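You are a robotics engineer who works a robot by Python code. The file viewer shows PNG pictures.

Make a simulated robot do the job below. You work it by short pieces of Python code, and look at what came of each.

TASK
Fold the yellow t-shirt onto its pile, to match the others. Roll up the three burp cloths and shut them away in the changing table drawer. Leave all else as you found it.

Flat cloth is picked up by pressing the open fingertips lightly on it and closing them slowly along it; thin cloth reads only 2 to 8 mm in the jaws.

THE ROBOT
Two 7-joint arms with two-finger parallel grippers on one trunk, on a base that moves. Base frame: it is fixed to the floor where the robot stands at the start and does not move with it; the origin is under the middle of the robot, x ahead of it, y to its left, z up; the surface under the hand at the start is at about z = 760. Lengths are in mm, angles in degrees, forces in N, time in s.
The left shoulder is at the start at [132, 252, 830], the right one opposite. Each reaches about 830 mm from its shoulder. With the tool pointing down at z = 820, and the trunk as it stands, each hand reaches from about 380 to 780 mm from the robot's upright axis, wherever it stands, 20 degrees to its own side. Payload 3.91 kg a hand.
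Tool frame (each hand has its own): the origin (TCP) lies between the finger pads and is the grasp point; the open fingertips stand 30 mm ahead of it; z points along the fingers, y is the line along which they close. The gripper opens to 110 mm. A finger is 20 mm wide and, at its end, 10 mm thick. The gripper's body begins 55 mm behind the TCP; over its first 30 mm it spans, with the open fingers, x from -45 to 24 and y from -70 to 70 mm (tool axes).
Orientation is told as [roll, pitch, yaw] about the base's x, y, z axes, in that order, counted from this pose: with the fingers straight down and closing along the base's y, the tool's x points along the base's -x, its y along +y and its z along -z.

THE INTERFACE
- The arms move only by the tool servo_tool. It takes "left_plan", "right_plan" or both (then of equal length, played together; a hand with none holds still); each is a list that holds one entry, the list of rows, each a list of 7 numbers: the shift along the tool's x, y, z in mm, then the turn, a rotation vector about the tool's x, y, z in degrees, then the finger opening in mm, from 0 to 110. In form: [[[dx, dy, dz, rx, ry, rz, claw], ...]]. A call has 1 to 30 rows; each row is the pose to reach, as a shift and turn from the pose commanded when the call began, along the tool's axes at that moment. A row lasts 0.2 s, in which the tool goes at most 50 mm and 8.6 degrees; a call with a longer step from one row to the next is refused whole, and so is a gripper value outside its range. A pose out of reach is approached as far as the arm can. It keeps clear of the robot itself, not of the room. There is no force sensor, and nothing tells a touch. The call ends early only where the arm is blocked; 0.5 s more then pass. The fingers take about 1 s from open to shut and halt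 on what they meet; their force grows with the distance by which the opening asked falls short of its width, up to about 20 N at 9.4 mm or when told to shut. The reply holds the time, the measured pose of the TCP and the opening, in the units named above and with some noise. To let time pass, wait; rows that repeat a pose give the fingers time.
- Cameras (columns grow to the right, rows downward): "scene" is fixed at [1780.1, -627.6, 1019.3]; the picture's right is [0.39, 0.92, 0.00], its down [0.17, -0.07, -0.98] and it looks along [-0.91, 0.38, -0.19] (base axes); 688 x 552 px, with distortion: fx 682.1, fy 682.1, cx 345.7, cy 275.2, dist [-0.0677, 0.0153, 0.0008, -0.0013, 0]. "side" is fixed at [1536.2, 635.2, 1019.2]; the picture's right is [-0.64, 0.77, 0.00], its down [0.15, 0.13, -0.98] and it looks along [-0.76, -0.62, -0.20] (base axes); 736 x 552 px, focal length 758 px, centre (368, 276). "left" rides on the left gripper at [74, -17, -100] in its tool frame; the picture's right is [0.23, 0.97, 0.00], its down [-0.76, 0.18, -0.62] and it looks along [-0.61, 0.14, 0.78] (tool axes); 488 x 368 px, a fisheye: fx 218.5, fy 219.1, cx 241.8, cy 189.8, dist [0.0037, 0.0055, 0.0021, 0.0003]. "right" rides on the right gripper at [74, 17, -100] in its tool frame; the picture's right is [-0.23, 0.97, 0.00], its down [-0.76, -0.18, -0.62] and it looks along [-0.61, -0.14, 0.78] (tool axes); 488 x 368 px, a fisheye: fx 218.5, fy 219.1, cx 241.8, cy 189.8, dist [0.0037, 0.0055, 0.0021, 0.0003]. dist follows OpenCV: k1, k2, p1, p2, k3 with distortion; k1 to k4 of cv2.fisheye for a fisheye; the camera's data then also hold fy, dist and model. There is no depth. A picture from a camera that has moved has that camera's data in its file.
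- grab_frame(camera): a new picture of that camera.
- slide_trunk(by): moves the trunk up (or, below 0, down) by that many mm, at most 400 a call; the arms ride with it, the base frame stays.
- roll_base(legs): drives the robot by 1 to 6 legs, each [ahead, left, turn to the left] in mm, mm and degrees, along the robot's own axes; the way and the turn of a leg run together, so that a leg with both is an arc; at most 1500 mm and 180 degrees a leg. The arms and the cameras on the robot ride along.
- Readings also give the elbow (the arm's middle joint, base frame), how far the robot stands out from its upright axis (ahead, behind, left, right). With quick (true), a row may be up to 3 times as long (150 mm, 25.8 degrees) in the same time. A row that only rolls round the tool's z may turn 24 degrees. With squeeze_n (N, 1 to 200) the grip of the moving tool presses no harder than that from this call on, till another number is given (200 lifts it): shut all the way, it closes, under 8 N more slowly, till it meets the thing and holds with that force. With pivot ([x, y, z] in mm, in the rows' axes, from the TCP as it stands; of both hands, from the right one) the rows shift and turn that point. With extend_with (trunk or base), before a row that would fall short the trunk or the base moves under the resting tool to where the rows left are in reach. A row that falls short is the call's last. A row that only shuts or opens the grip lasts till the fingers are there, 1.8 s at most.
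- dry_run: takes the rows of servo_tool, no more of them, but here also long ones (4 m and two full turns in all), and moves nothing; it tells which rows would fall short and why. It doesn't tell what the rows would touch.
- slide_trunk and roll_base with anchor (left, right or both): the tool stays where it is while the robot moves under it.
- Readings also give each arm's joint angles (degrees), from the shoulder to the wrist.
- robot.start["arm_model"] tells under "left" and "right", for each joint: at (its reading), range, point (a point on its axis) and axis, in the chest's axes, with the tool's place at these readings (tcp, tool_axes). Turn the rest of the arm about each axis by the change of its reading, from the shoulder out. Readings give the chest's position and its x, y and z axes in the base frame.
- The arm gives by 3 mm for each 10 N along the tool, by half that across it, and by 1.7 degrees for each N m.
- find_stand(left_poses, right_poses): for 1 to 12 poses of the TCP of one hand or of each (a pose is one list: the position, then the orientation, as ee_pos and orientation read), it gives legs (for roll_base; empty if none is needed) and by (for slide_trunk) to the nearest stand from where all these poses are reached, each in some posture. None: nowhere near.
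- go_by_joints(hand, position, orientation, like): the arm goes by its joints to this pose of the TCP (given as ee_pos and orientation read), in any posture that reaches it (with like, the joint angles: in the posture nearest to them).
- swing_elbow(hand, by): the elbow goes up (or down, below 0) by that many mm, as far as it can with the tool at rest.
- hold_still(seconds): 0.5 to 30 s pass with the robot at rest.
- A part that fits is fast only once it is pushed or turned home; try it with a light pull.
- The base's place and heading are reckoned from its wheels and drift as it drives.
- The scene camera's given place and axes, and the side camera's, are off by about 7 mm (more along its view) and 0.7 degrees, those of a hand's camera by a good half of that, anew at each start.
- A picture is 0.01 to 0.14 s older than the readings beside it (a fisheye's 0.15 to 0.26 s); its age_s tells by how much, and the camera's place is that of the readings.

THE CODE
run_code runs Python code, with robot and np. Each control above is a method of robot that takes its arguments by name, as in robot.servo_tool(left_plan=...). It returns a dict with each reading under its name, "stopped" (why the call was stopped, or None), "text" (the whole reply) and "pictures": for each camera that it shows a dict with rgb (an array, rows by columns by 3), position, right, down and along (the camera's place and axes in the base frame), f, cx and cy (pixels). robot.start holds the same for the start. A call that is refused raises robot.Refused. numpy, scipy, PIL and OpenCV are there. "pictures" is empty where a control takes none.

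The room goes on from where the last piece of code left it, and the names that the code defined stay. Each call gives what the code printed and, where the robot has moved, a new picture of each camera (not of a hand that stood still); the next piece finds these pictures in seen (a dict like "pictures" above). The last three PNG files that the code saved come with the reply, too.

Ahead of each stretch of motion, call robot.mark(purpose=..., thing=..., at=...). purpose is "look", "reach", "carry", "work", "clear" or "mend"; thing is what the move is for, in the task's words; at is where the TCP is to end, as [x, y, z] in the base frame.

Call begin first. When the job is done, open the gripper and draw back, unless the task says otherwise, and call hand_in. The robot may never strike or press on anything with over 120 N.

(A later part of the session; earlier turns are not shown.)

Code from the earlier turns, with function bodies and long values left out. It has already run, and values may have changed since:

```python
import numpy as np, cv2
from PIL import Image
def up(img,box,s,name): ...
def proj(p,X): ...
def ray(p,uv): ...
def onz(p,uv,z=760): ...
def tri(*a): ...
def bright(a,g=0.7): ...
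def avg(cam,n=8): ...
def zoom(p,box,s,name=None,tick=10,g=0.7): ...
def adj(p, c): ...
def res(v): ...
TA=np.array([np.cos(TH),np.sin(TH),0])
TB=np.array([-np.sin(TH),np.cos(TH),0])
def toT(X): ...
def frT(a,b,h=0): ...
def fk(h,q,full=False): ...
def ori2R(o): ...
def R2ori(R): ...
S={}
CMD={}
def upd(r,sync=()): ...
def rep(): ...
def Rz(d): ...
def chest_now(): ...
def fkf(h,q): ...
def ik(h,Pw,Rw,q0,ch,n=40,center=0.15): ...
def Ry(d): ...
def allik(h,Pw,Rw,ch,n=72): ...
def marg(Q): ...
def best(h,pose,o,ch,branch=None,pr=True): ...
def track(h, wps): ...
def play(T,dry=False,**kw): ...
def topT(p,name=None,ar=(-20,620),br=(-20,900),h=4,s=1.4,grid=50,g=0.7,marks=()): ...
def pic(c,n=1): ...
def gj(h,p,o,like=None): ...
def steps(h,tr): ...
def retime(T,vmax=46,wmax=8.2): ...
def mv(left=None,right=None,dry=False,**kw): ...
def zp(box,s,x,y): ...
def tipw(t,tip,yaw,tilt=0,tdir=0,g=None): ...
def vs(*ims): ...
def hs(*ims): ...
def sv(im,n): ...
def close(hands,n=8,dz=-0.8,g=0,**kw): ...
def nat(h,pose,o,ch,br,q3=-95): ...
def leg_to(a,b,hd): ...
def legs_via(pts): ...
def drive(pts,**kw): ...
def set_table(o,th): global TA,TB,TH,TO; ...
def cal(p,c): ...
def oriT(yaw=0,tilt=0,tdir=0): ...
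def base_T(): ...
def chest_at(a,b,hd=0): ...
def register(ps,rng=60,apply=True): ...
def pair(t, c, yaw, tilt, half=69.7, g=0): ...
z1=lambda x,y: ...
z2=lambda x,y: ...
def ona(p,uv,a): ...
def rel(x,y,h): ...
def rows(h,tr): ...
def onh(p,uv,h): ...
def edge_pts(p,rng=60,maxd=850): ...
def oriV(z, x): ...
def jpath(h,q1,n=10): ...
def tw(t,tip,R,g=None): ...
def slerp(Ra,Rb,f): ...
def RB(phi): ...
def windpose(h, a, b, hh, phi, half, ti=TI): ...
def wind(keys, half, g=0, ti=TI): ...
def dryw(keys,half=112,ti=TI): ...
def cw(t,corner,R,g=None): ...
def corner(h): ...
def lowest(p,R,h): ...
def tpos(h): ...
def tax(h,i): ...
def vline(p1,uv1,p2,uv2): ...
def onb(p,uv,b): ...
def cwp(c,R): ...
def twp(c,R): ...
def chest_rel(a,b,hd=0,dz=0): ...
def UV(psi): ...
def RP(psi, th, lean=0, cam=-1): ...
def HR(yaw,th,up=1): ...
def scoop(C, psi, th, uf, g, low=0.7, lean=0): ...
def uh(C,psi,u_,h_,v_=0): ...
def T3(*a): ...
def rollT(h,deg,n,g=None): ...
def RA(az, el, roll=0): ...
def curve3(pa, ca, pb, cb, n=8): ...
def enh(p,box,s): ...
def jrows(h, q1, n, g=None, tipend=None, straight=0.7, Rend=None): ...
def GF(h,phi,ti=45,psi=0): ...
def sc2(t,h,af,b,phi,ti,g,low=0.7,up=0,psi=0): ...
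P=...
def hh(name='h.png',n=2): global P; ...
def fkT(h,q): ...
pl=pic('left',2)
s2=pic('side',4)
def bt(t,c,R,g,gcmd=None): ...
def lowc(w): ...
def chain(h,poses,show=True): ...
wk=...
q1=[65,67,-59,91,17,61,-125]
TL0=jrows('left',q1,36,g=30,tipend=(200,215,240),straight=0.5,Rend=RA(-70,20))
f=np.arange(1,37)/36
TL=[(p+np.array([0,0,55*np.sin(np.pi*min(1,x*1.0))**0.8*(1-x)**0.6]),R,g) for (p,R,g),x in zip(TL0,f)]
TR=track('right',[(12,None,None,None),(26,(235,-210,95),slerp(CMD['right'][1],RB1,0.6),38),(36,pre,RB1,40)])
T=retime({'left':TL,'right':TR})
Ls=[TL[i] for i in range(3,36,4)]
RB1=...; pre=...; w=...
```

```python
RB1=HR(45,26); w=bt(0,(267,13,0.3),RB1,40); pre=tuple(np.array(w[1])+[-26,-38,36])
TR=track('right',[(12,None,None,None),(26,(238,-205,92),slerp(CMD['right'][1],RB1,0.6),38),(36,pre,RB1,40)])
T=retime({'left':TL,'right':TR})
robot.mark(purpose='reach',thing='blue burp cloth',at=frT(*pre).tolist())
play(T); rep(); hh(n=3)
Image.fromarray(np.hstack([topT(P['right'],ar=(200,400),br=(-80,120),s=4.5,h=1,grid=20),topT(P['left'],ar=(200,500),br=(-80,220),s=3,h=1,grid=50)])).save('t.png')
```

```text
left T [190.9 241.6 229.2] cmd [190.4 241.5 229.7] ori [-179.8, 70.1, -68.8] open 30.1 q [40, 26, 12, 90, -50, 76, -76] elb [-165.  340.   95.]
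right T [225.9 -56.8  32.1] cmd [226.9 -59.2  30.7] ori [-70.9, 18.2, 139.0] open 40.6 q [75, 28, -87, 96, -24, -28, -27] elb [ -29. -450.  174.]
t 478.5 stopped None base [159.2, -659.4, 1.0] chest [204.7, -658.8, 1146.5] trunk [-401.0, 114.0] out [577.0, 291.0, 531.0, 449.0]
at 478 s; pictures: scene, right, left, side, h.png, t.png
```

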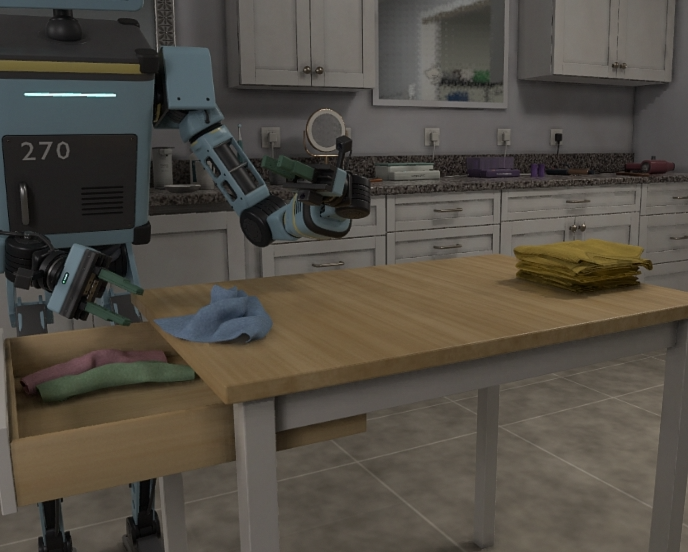

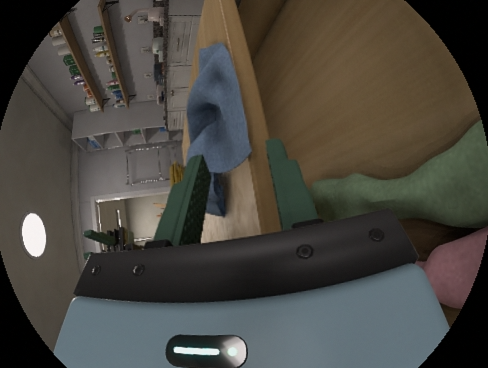

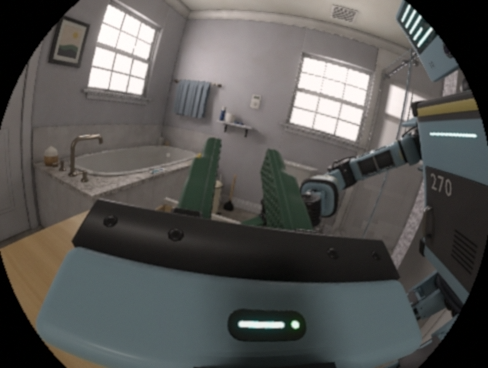

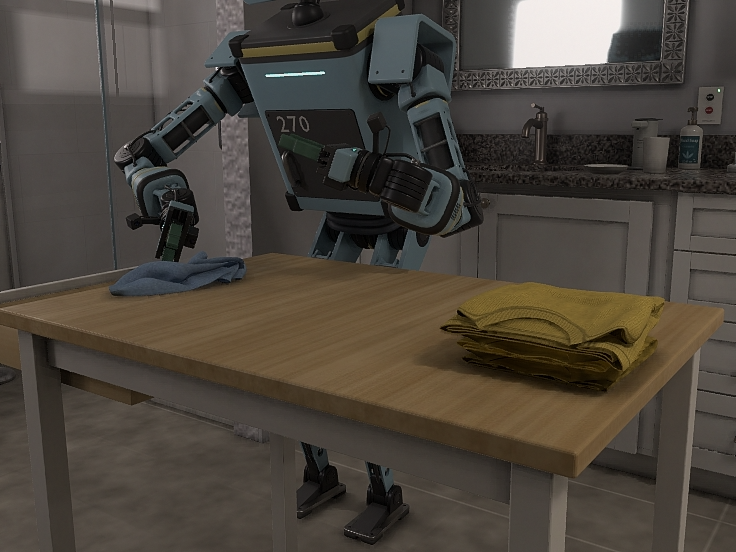

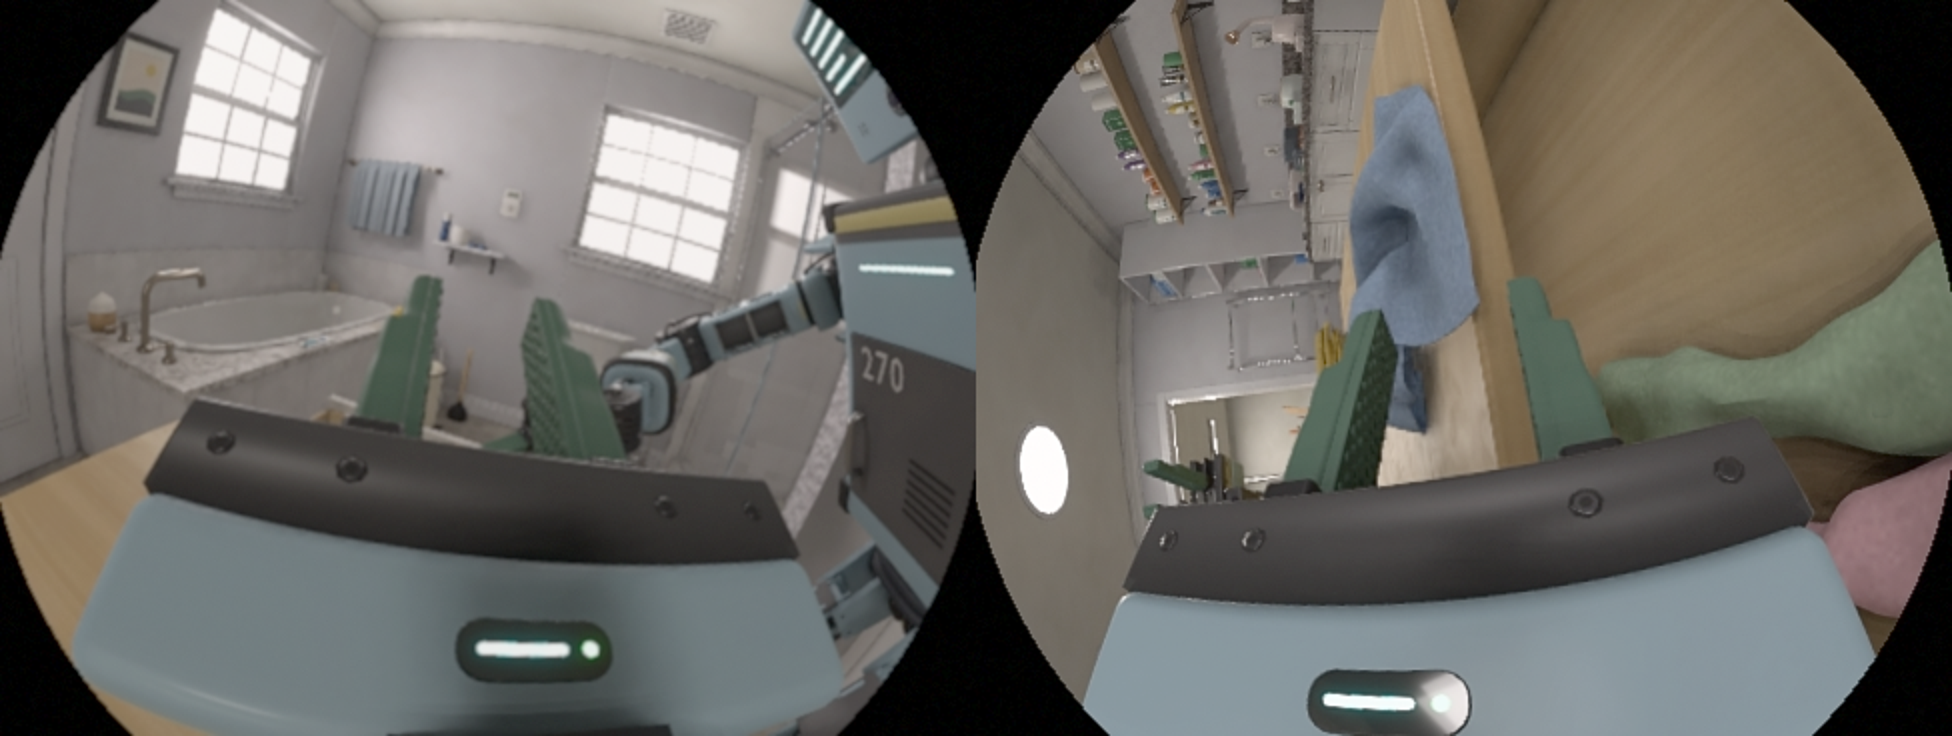

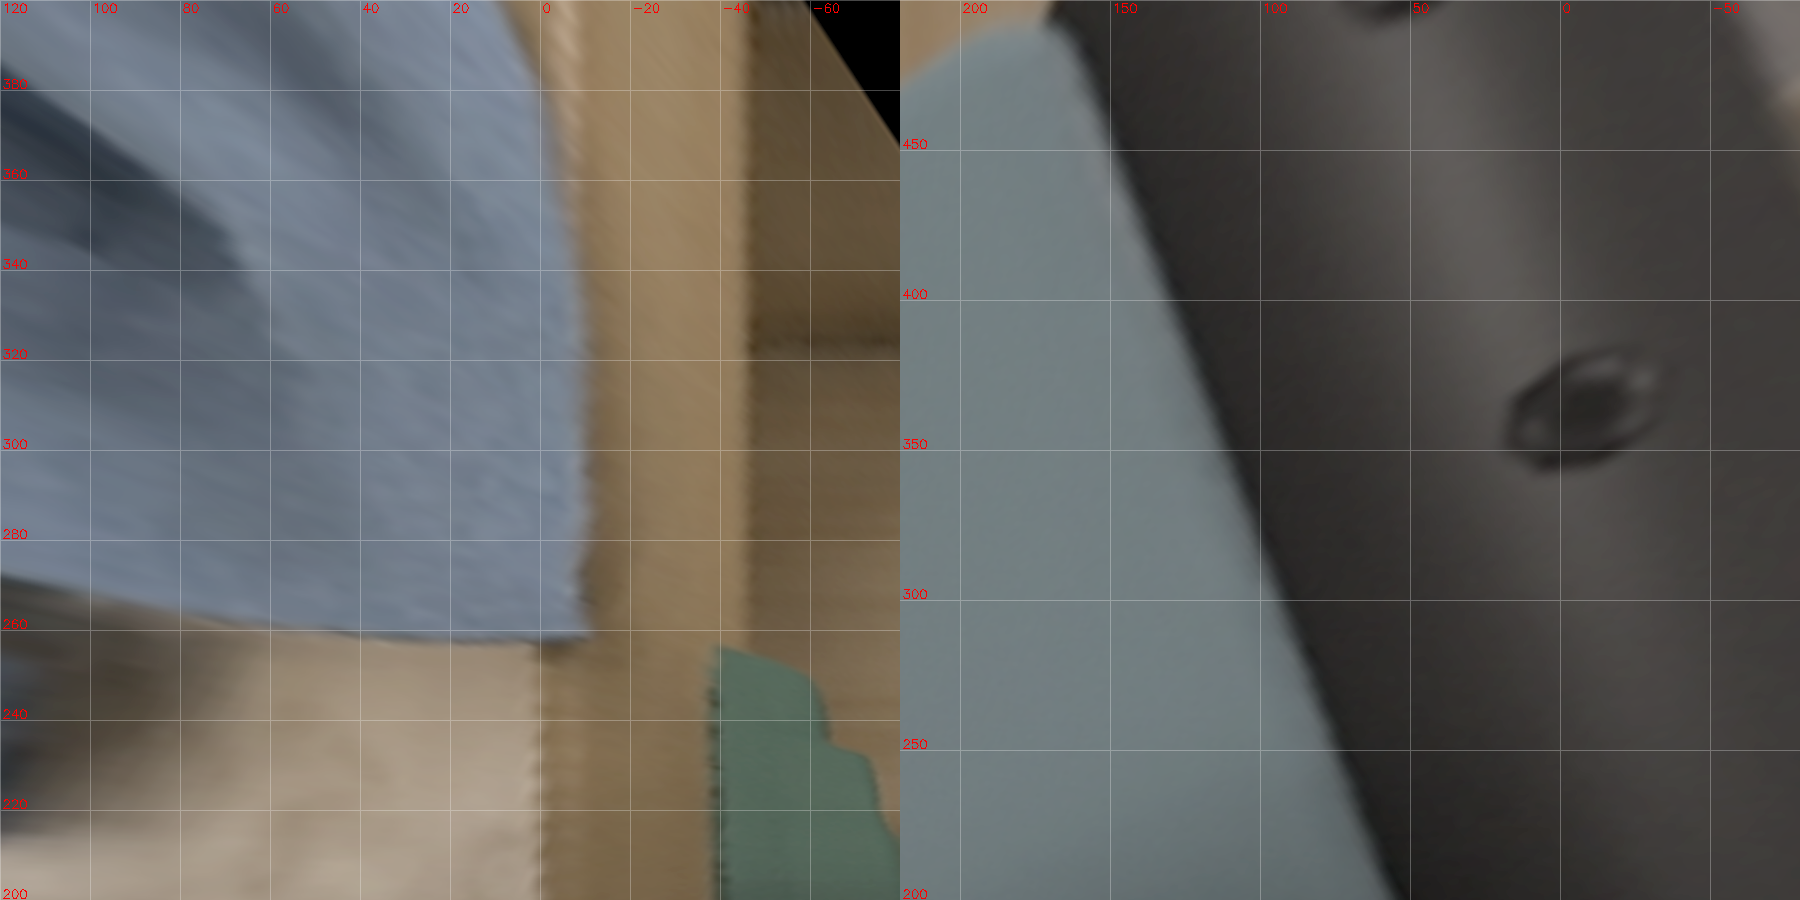

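```python
W=[bt(3,(258,0,12),RB1,42),bt(5,(266,14,4),RB1,42),bt(7,(267,15.5,-0.6),RB1,42),bt(11,(267,3.5,-0.8),RB1,42)]
for w in W: print(lowc(w))
robot.mark(purpose='reach',thing='blue burp cloth',at=frT(*W[-1][1]).tolist())
mv(right=W); rep()
p=pic('right',3); s1=pic('scene',3)
Image.fromarray(np.hstack([topT(p,ar=(220,340),br=(-60,60),s=6,h=1,grid=10),zoom(p,(170,80,290,200),6),zoom(s1,(120,280,210,400),6)])[:, :1990]).save('t.png')
```

```text
(array([258. , -18.4, -25.7]), array([258. , -22.8, -34.7]))
(array([266. ,  -4.4, -33.7]), array([266. ,  -8.8, -42.7]))
(array([267. ,  -2.9, -38.3]), array([267. ,  -7.3, -47.3]))
(array([267. , -14.9, -38.5]), array([267. , -19.3, -47.5]))
left T [189.4 241.5 230.8] cmd [190.4 241.5 229.7] ori [179.7, 70.3, -69.2] open 30.1 q [40, 26, 12, 90, -50, 76, -76] elb [-163.  341.   95.]
right T [252.7 -29.8  -5.4] cmd [252.9 -31.1  -7.3] ori [-71.4, 18.1, 139.3] open 42.6 q [71, 20, -82, 81, -30, -21, -24] elb [ -32. -403.  152.]
t 481.0 stopped None base [159.2, -659.4, 1.0] chest [204.4, -658.9, 1146.6] trunk [-401.0, 114.0] out [604.0, 291.0, 530.0, 408.0]
at 481 s; pictures: scene, right, side, t.png
```

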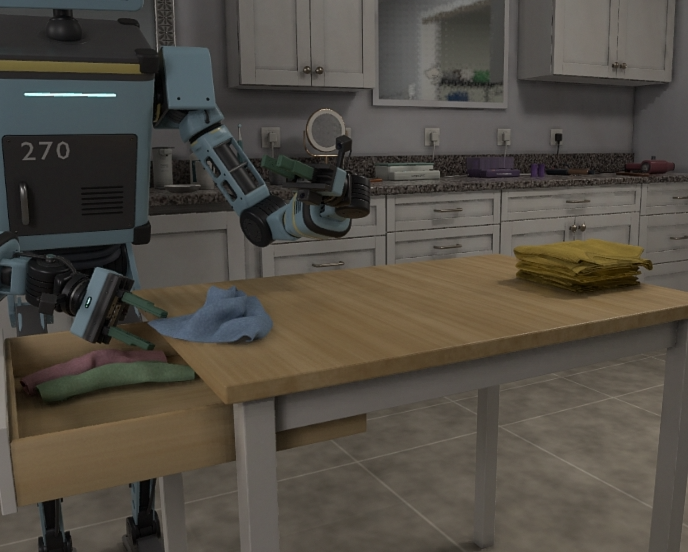

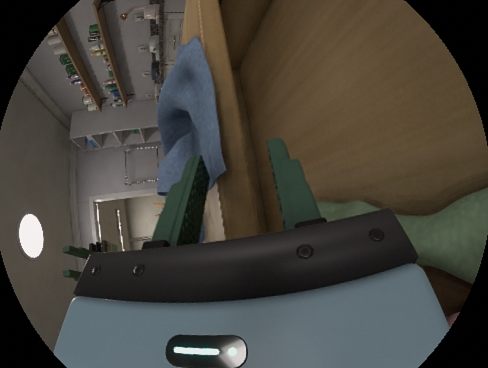

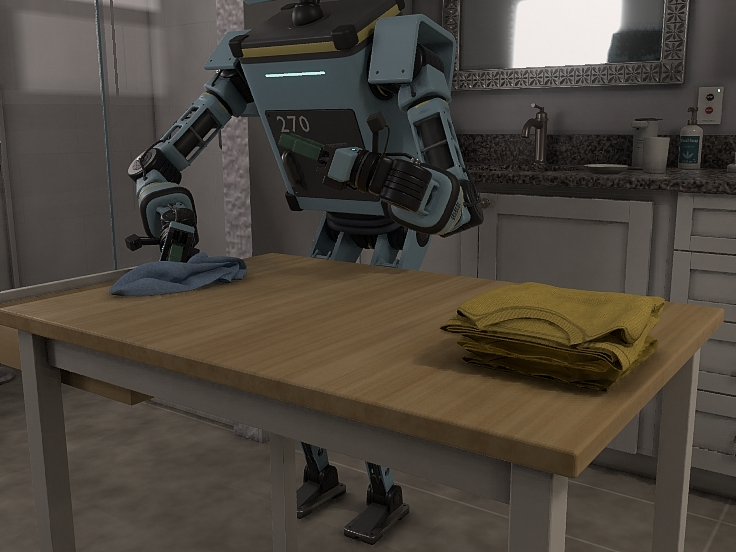

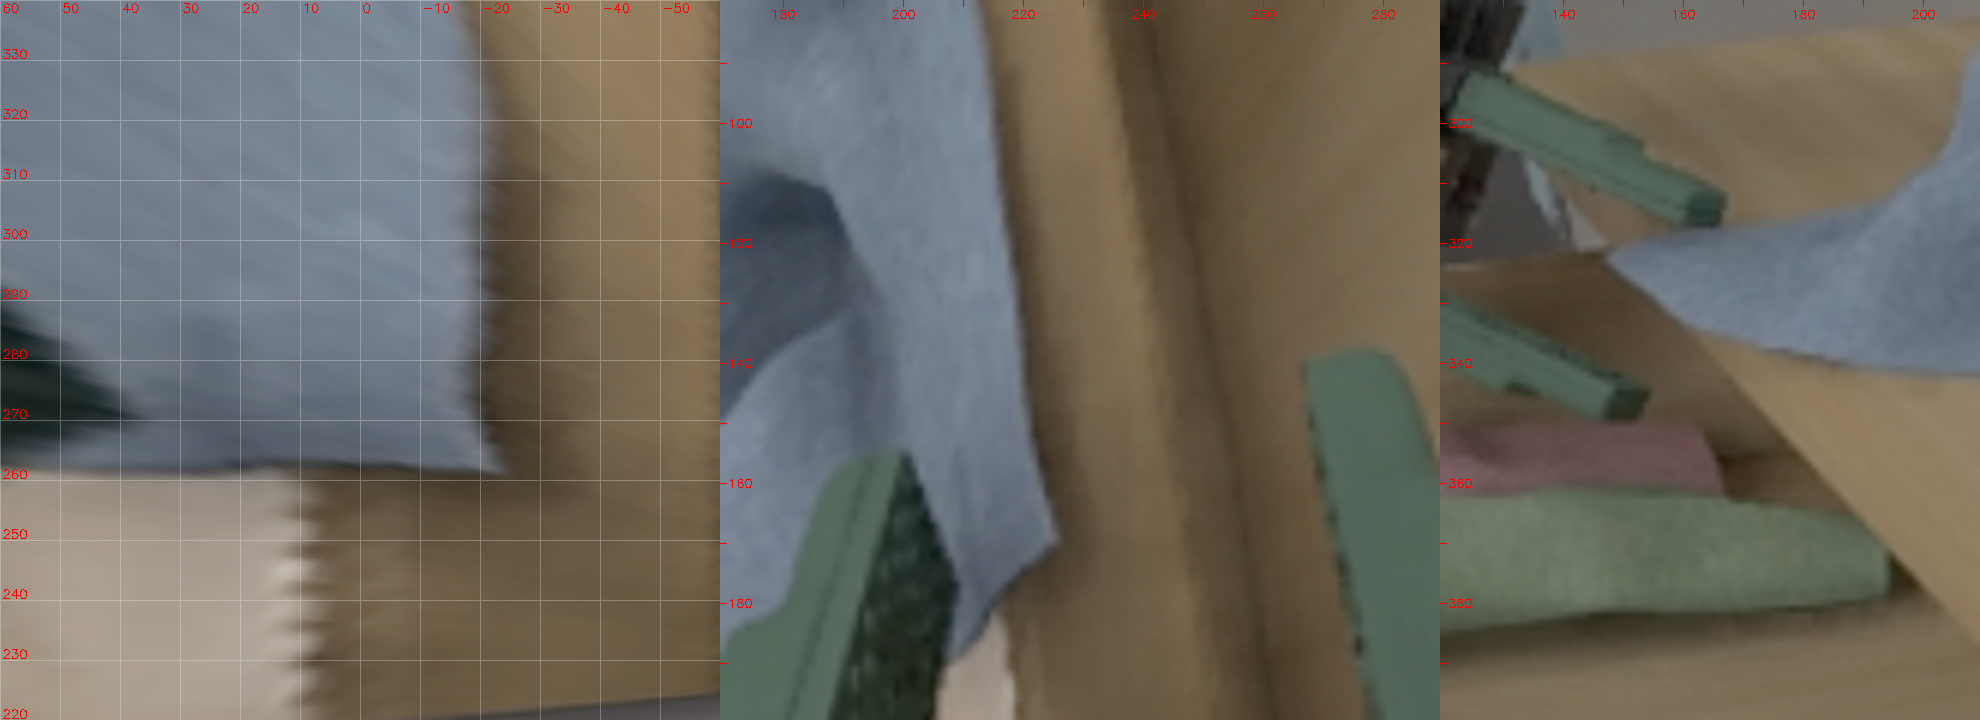

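```python
W=[bt(2,(268.5,0,1.5),RB1,30),bt(4,(269,-1.5,1.5),RB1,16),bt(6,(269,-2,2),RB1,5),bt(7,(269,-2,2.2),RB1,2,0)]
mv(right=W); rep()
p=pic('right',3); s1=pic('scene',3)
Image.fromarray(np.hstack([zoom(p,(170,80,290,200),7),zoom(s1,(110,270,230,390),7)])).save('t.png')
Rh=GF('right',-20,25)
WH=[(5,(254,-22,70),slerp(RB1,Rh,0.1),0),(12,(240,0,220),slerp(RB1,Rh,0.5),0),(18,(215,-20,380),slerp(RB1,Rh,0.85),0),(24,(200,-45,480),Rh,0)]
r=mv(right=WH,dry=True)
T=track('right',WH); ps=[(toT(p),R) for p,R,g in T[1::2]]
chain('right',ps+[windpose('right',*k,110) for k in wk[:-2]]);
```

```text
left T [189.5 241.1 231.1] cmd [190.4 241.5 229.7] ori [179.8, 70.1, -69.2] open 30.1 q [40, 26, 12, 90, -50, 76, -76] elb [-163.  341.   95.]
right T [253.3 -27.5  13.3] cmd [254.9 -27.9  13.7] ori [-71.2, 18.3, 139.3] open 2.1 q [74, 21, -84, 84, -26, -23, -26] elb [ -22. -410.  164.]
t 482.7 stopped None base [159.1, -659.5, 1.0] chest [204.5, -659.3, 1146.5] trunk [-401.0, 114.0] out [605.0, 291.0, 530.0, 412.0]
right rows 25 max step 28.2 mm 7.8 deg
every row is in reach
every row is in reach
at 483 s; pictures: scene, right, side, t.png
```

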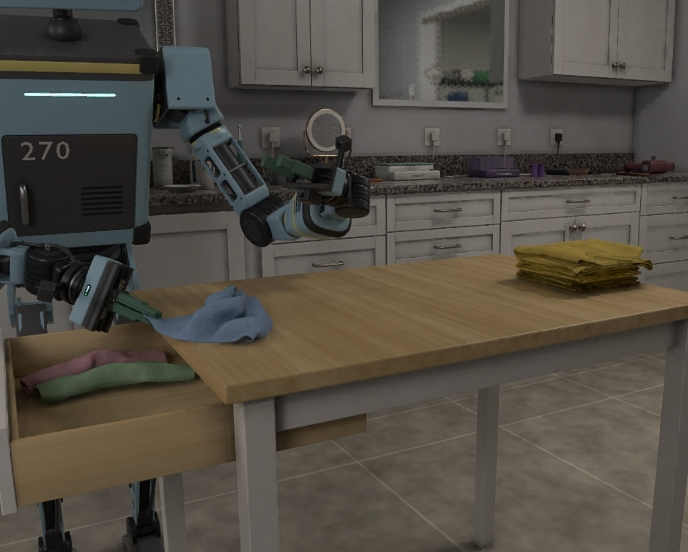

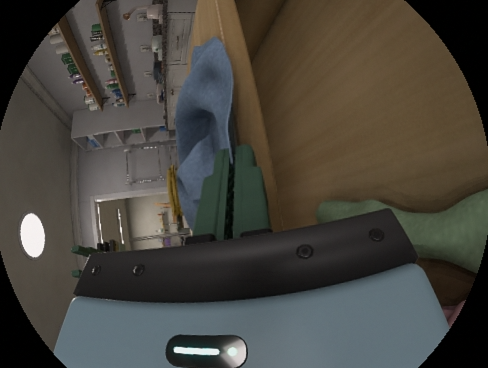

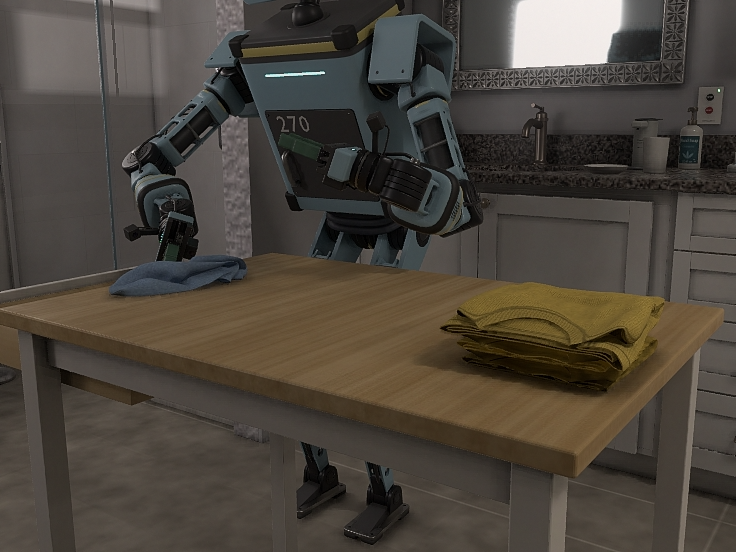

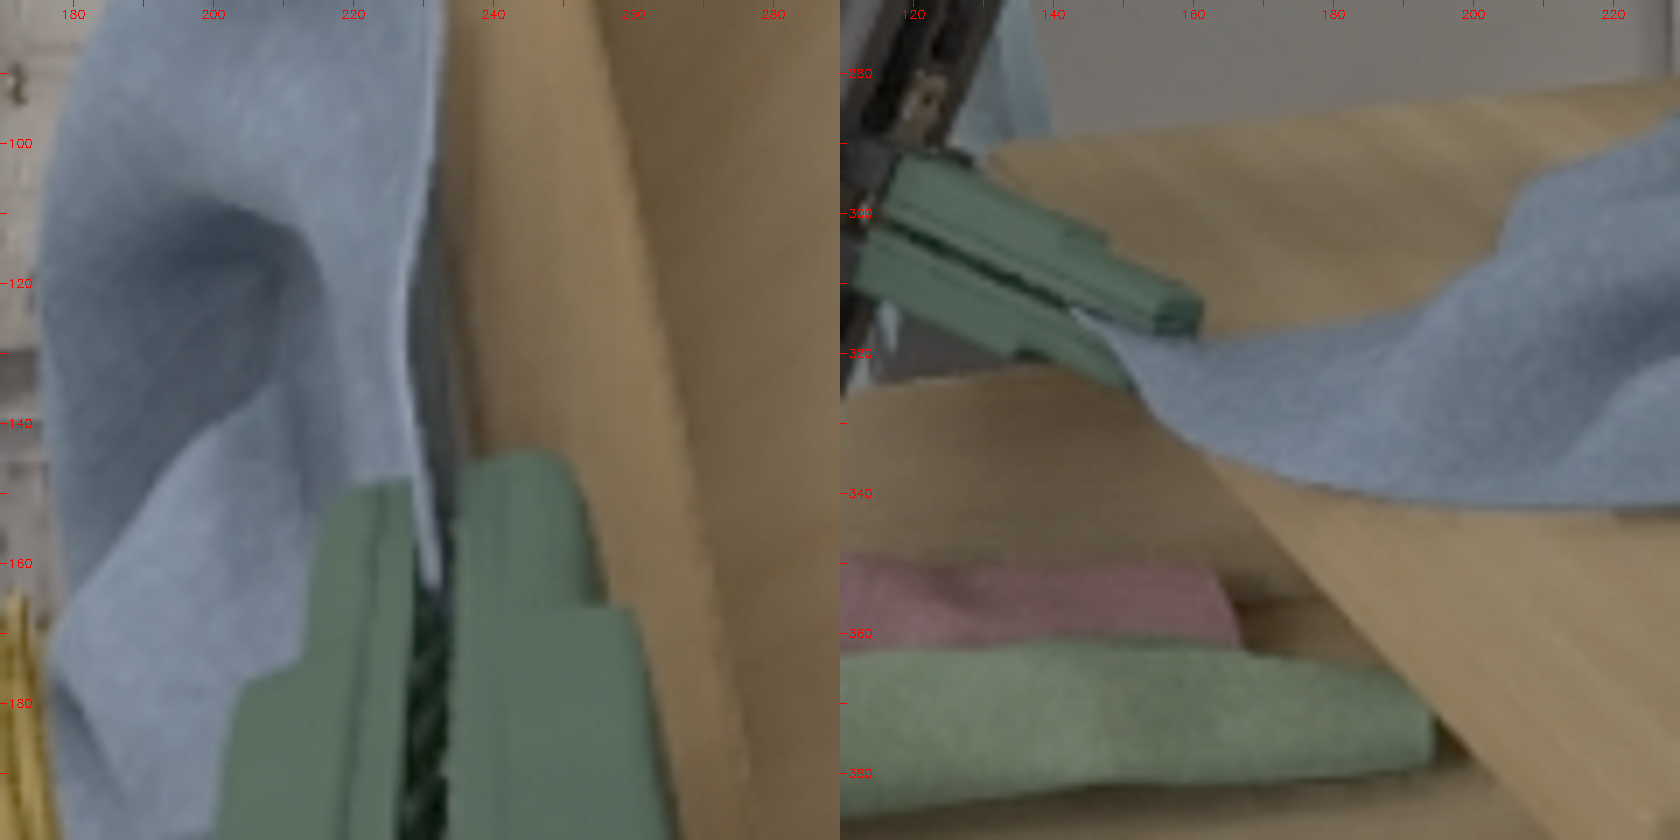

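```python
robot.mark(purpose='work',thing='blue burp cloth',at=frT(*WH[-1][1]).tolist())
mv(right=WH); rep()
def three(box1=(40,20,260,340),box2=(100,0,320,320),name='z.png',n=3):
    global s1,s2,pl
    s1=pic('scene',n); s2=pic('side',n); pl=pic('left',n)
    a=zoom(s1,box1,3); b=zoom(s2,box2,3); c=zoom(pl,(140,0,360,320),3)
    Image.fromarray(np.hstack([a,b,c])).save(name)
three()
```

```text
left T [189.6 241.5 230.9] cmd [190.4 241.5 229.7] ori [179.7, 70.1, -69.3] open 30.1 q [40, 26, 12, 90, -50, 76, -76] elb [-163.  341.   95.]
right T [196.8 -43.1 481. ] cmd [200. -45. 480.] ori [22.0, 23.2, -79.7] open 2.0 q [166, 15, -113, 84, -46, 59, -35] elb [ -37. -376.  622.]
t 488.2 stopped None base [159.1, -659.4, 1.0] chest [204.8, -658.9, 1146.1] trunk [-401.0, 114.0] out [560.0, 291.0, 530.0, 386.0]
at 489 s; pictures: scene, right, side, z.png
```

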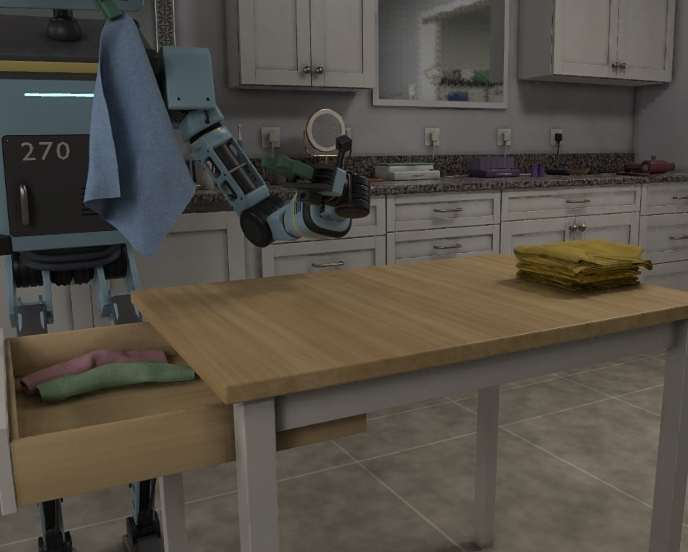

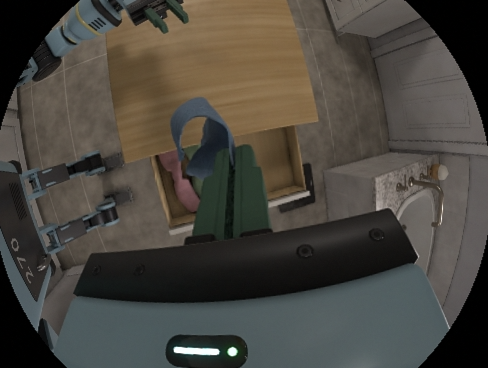

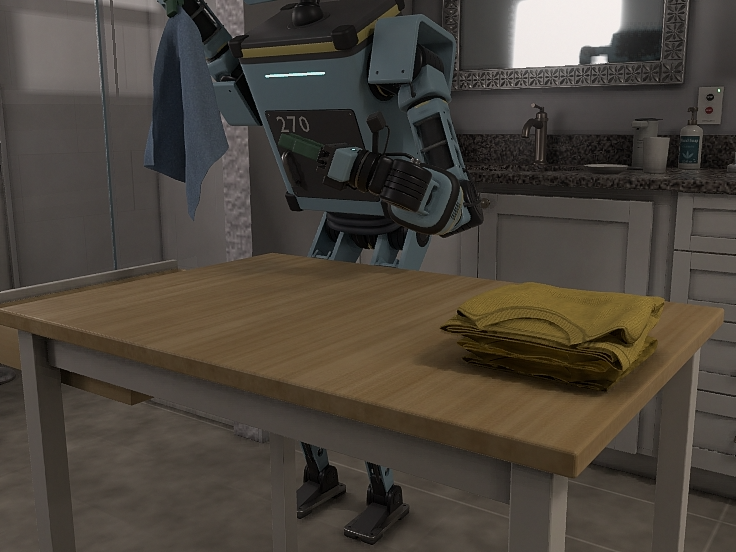

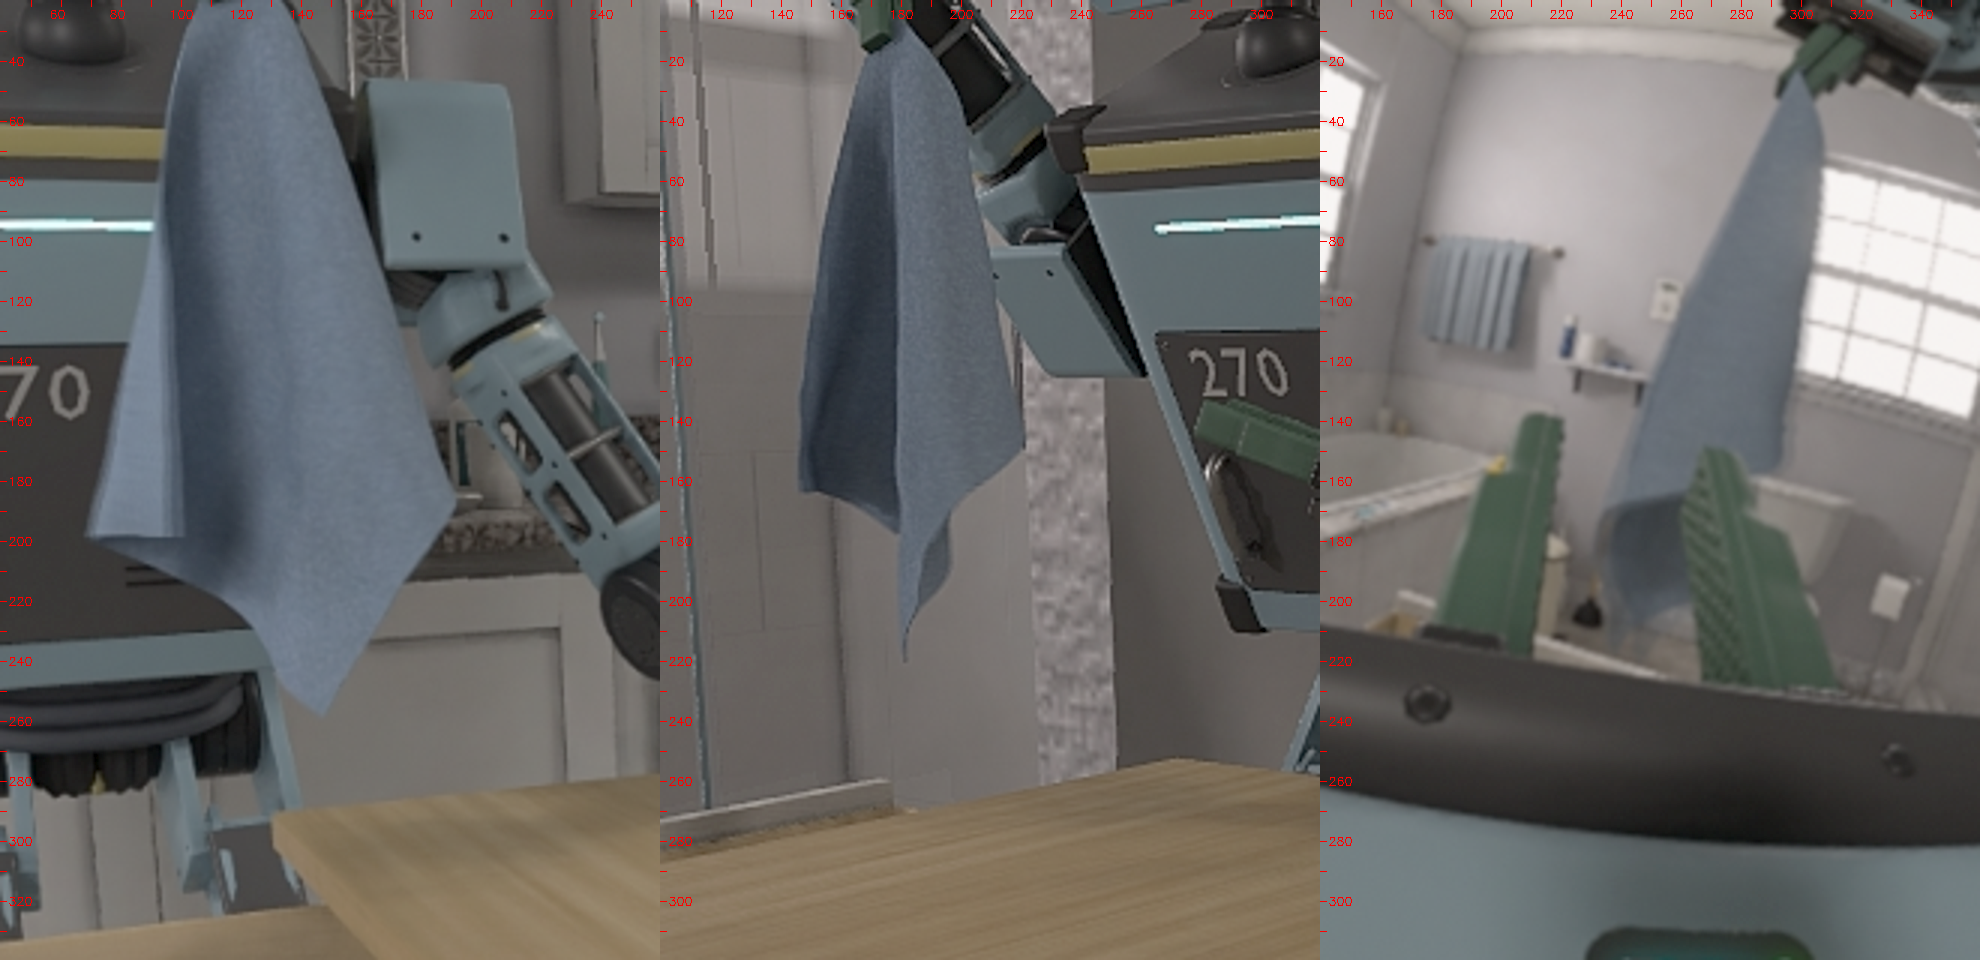

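```python
three()
pr=pic('right',3)
zoom(pr,(150,80,270,200),8,'t.png'); rep()
```

```text
left T [189.6 241.5 230.9] cmd [190.4 241.5 229.7] ori [179.7, 70.1, -69.3] open 30.1 q [40, 26, 12, 90, -50, 76, -76] elb [-163.  341.   95.]
right T [196.8 -43.1 481. ] cmd [200. -45. 480.] ori [22.0, 23.2, -79.7] open 2.0 q [166, 15, -113, 84, -46, 59, -35] elb [ -37. -376.  622.]
t 488.2 stopped None base [159.1, -659.4, 1.0] chest [204.8, -658.9, 1146.1] trunk [-401.0, 114.0] out [560.0, 291.0, 530.0, 386.0]
at 494 s; pictures: z.png, t.png
```

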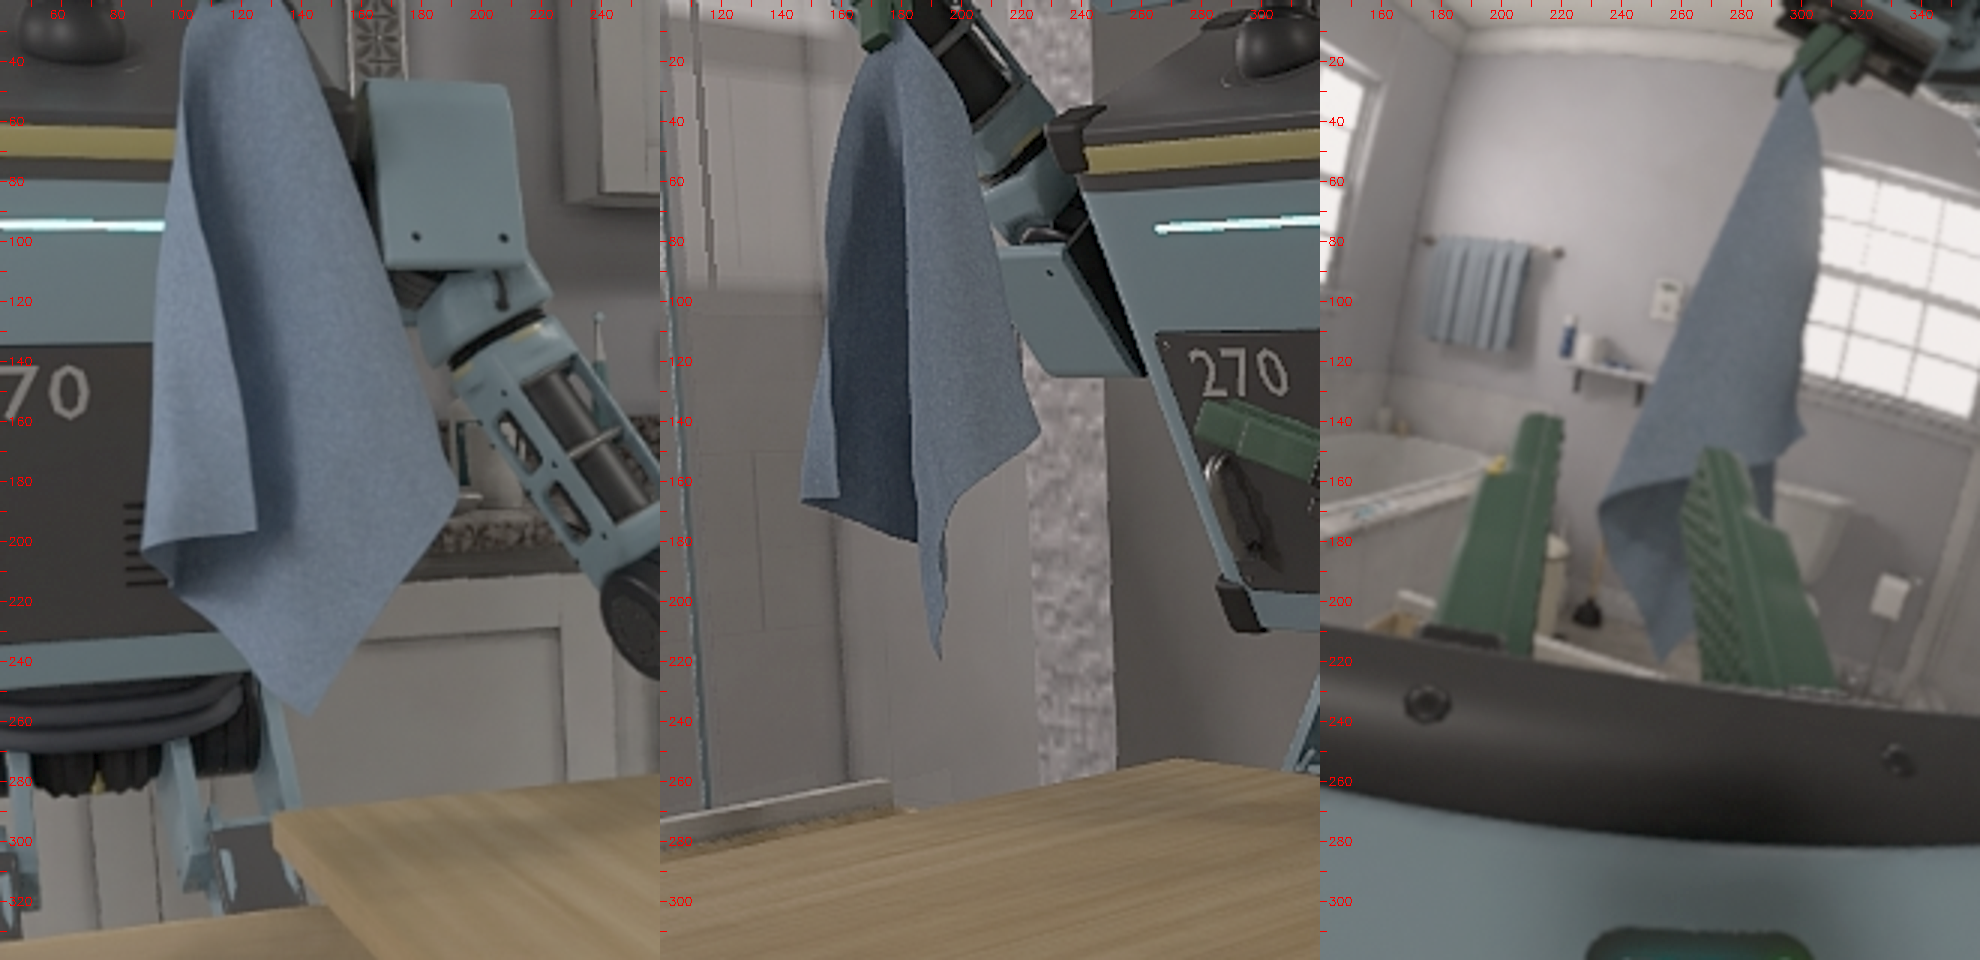

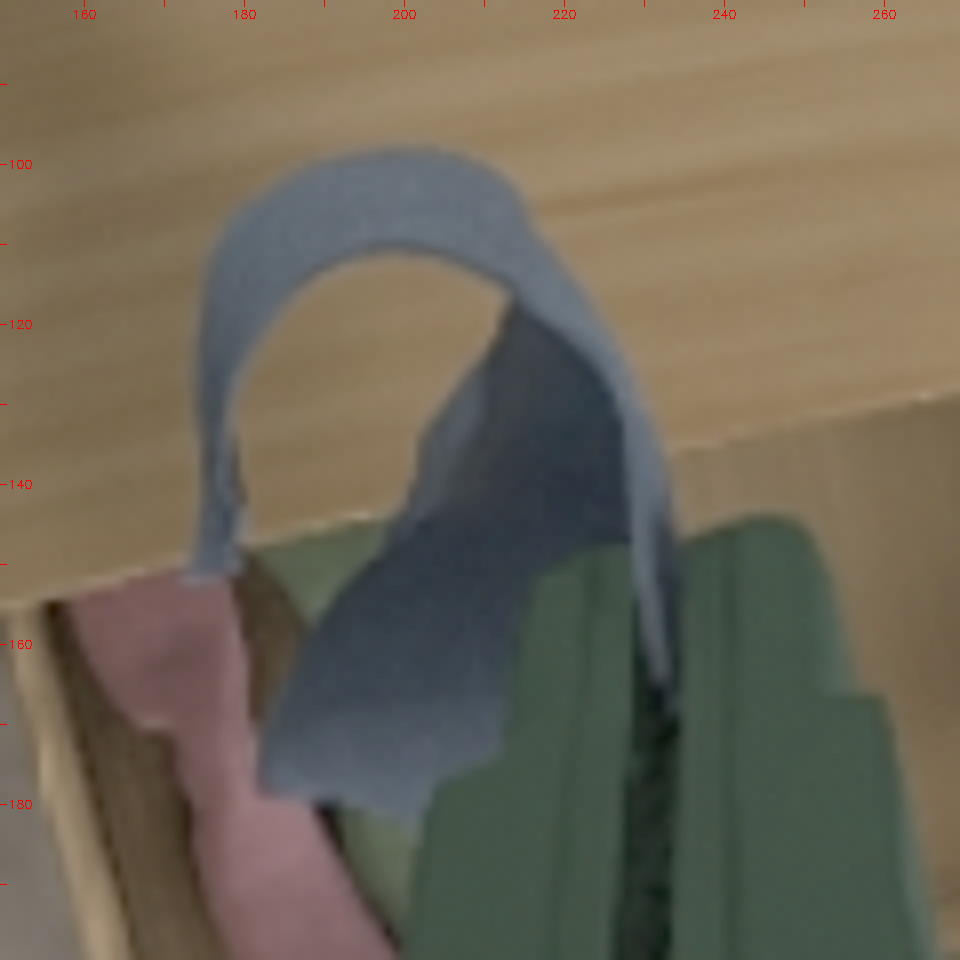

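```python
def tt(*pairs):
    try: return T3(*pairs)
    except Exception as e:
        try: return T3(list(pairs))
        except Exception as e2: return T3(*[x for p in pairs for x in p])
c2=tt((s2,(226.5,143)),(pl,(301,144.5)),(pr,(172.5,152))); c4=tt((s1,(124.5,196.5)),(s2,(159,165.5))); c3=tt((s1,(141,258)),(s2,(193,220)),(pl,(254,221)))
fold=tt((s1,(192.5,184)),(pl,(232.5,170)))
R=CMD['right'][1]; c1=toT(np.array(S['right_ee_pos'])+8*R[:,2]); print(c1,c2,c3,c4,fold)
for n_,a_,b_ in(('12',c1,c2[0]),('14',c1,c4[0]),('13',c1,c3[0])): print(n_,np.linalg.norm(a_-b_))
```

```text
[199.3 -39.7 474.2] (array([147.1,   1.2, 238.9]), [22.4, 15.2, 13.6]) (array([202.1, -11.9,  89.3]), [1.0, 2.6, 1.6]) (array([251.2, -38.9, 190.8]), [1.6, 1.6]) (array([241.1,  69.3, 200.8]), [5.6, 5.6])
12 244.456857217764
14 288.0978091753505
13 385.89918154518455
at 494 s; pictures: none, as the robot has not moved
```

```python
print(tt((s2,(226.5,143)),(pl,(301,144.5))),tt((pl,(301,144.5)),(pr,(172.5,152))),tt((s2,(226.5,143)),(pr,(172.5,152))))
ims=[]
for i in range(2):
    s2=pic('side',1); pl=pic('left',1); pr=pic('right',1)
    ims.append(np.hstack([zoom(s2,(160,100,260,200),5),zoom(pl,(230,100,330,200),5),zoom(pr,(150,90,250,190),5)]))
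Image.fromarray(np.vstack(ims)).save('z.png')
```

```text
(array([157.3,  38.7, 240.3]), [12.0, 12.0]) (array([154.1, -11.9, 250.2]), [2.4, 2.4]) (array([139.3,  -1. , 226.6]), [15.3, 15.3])
at 494 s; pictures: z.png
```

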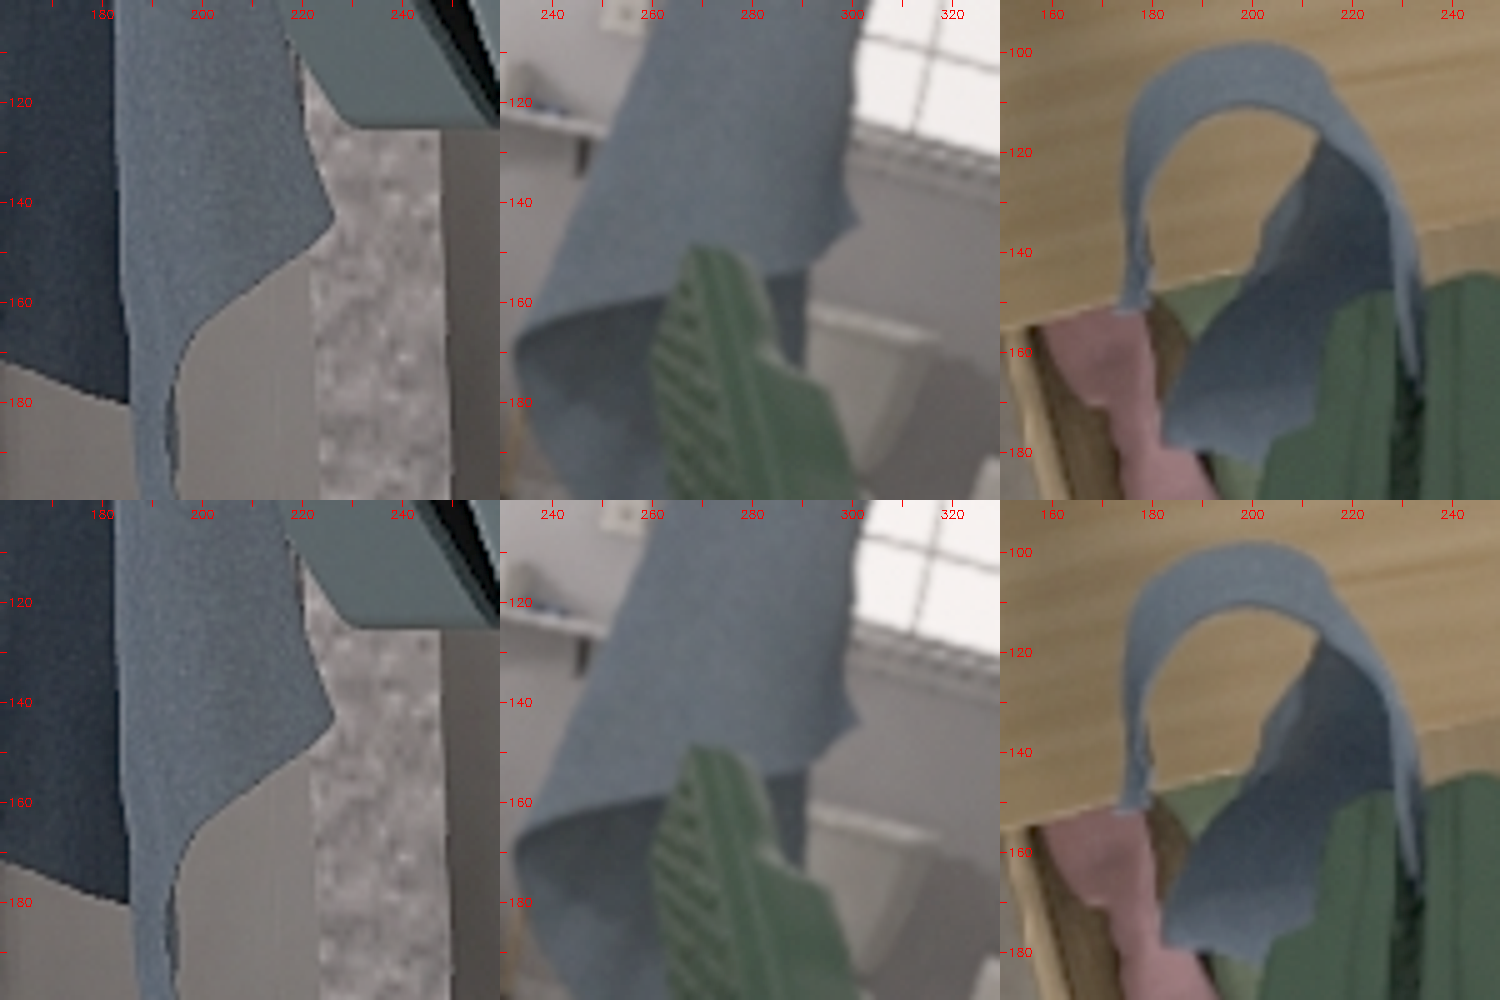

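```python
def rotpose(deg,G): 
    R=Rz(deg)@Rh; return tuple(toT(frT(*G)-8*R[:,2])),R
G0=np.array([200,-41.5,473.]); G1=np.array([178,-80,468.])
WR=[(t,)+rotpose(-105*f,G0+(G1-G0)*f)+(0,) for t,f in((4,0.08),(11,0.5),(18,0.92),(23,1.0))]
cexp=G1+Rz(-105)@np.array([-45,28,-224.]); print(cexp)
RL=RA(-45,26); zL=np.stack([TA,TB,[0,0,1]])@RL[:,2]
preL=tuple(cexp-zL*(75+30))
WL=[(23,preL,RL,30)]
r=mv(left=WL,right=WR,dry=True); print(preL)
ch=chest_now(); print([nat('right',WR[-1][1],WR[-1][2],ch,'+',q3) for q3 in(-60,-90,-110)])
print([nat('left',preL,RL,ch,'+',q3) for q3 in(10,-20,-50)])
```

```text
[216.7 -43.8 244. ]
left rows 23 max step 12.7 mm 1.3 deg
right rows 23 max step 2.7 mm 7.5 deg
every row is in reach
(np.float64(149.96072683774247), np.float64(22.951782248102354), np.float64(197.97102958714686))
[([132, -6, -60, 71, -118, 139, 71], -23), ([151, -1, -89, 71, -85, 117, 77], -2), ([165, -3, -111, 71, -66, 102, 72], 4)]
[([21, -24, 10, 115, -91, 61, -89], -1), ([24, 16, -20, 115, -44, 20, -114], 28), ([43, 40, -51, 115, 58, 25, 157], 14)]
at 494 s; pictures: scene, side
```

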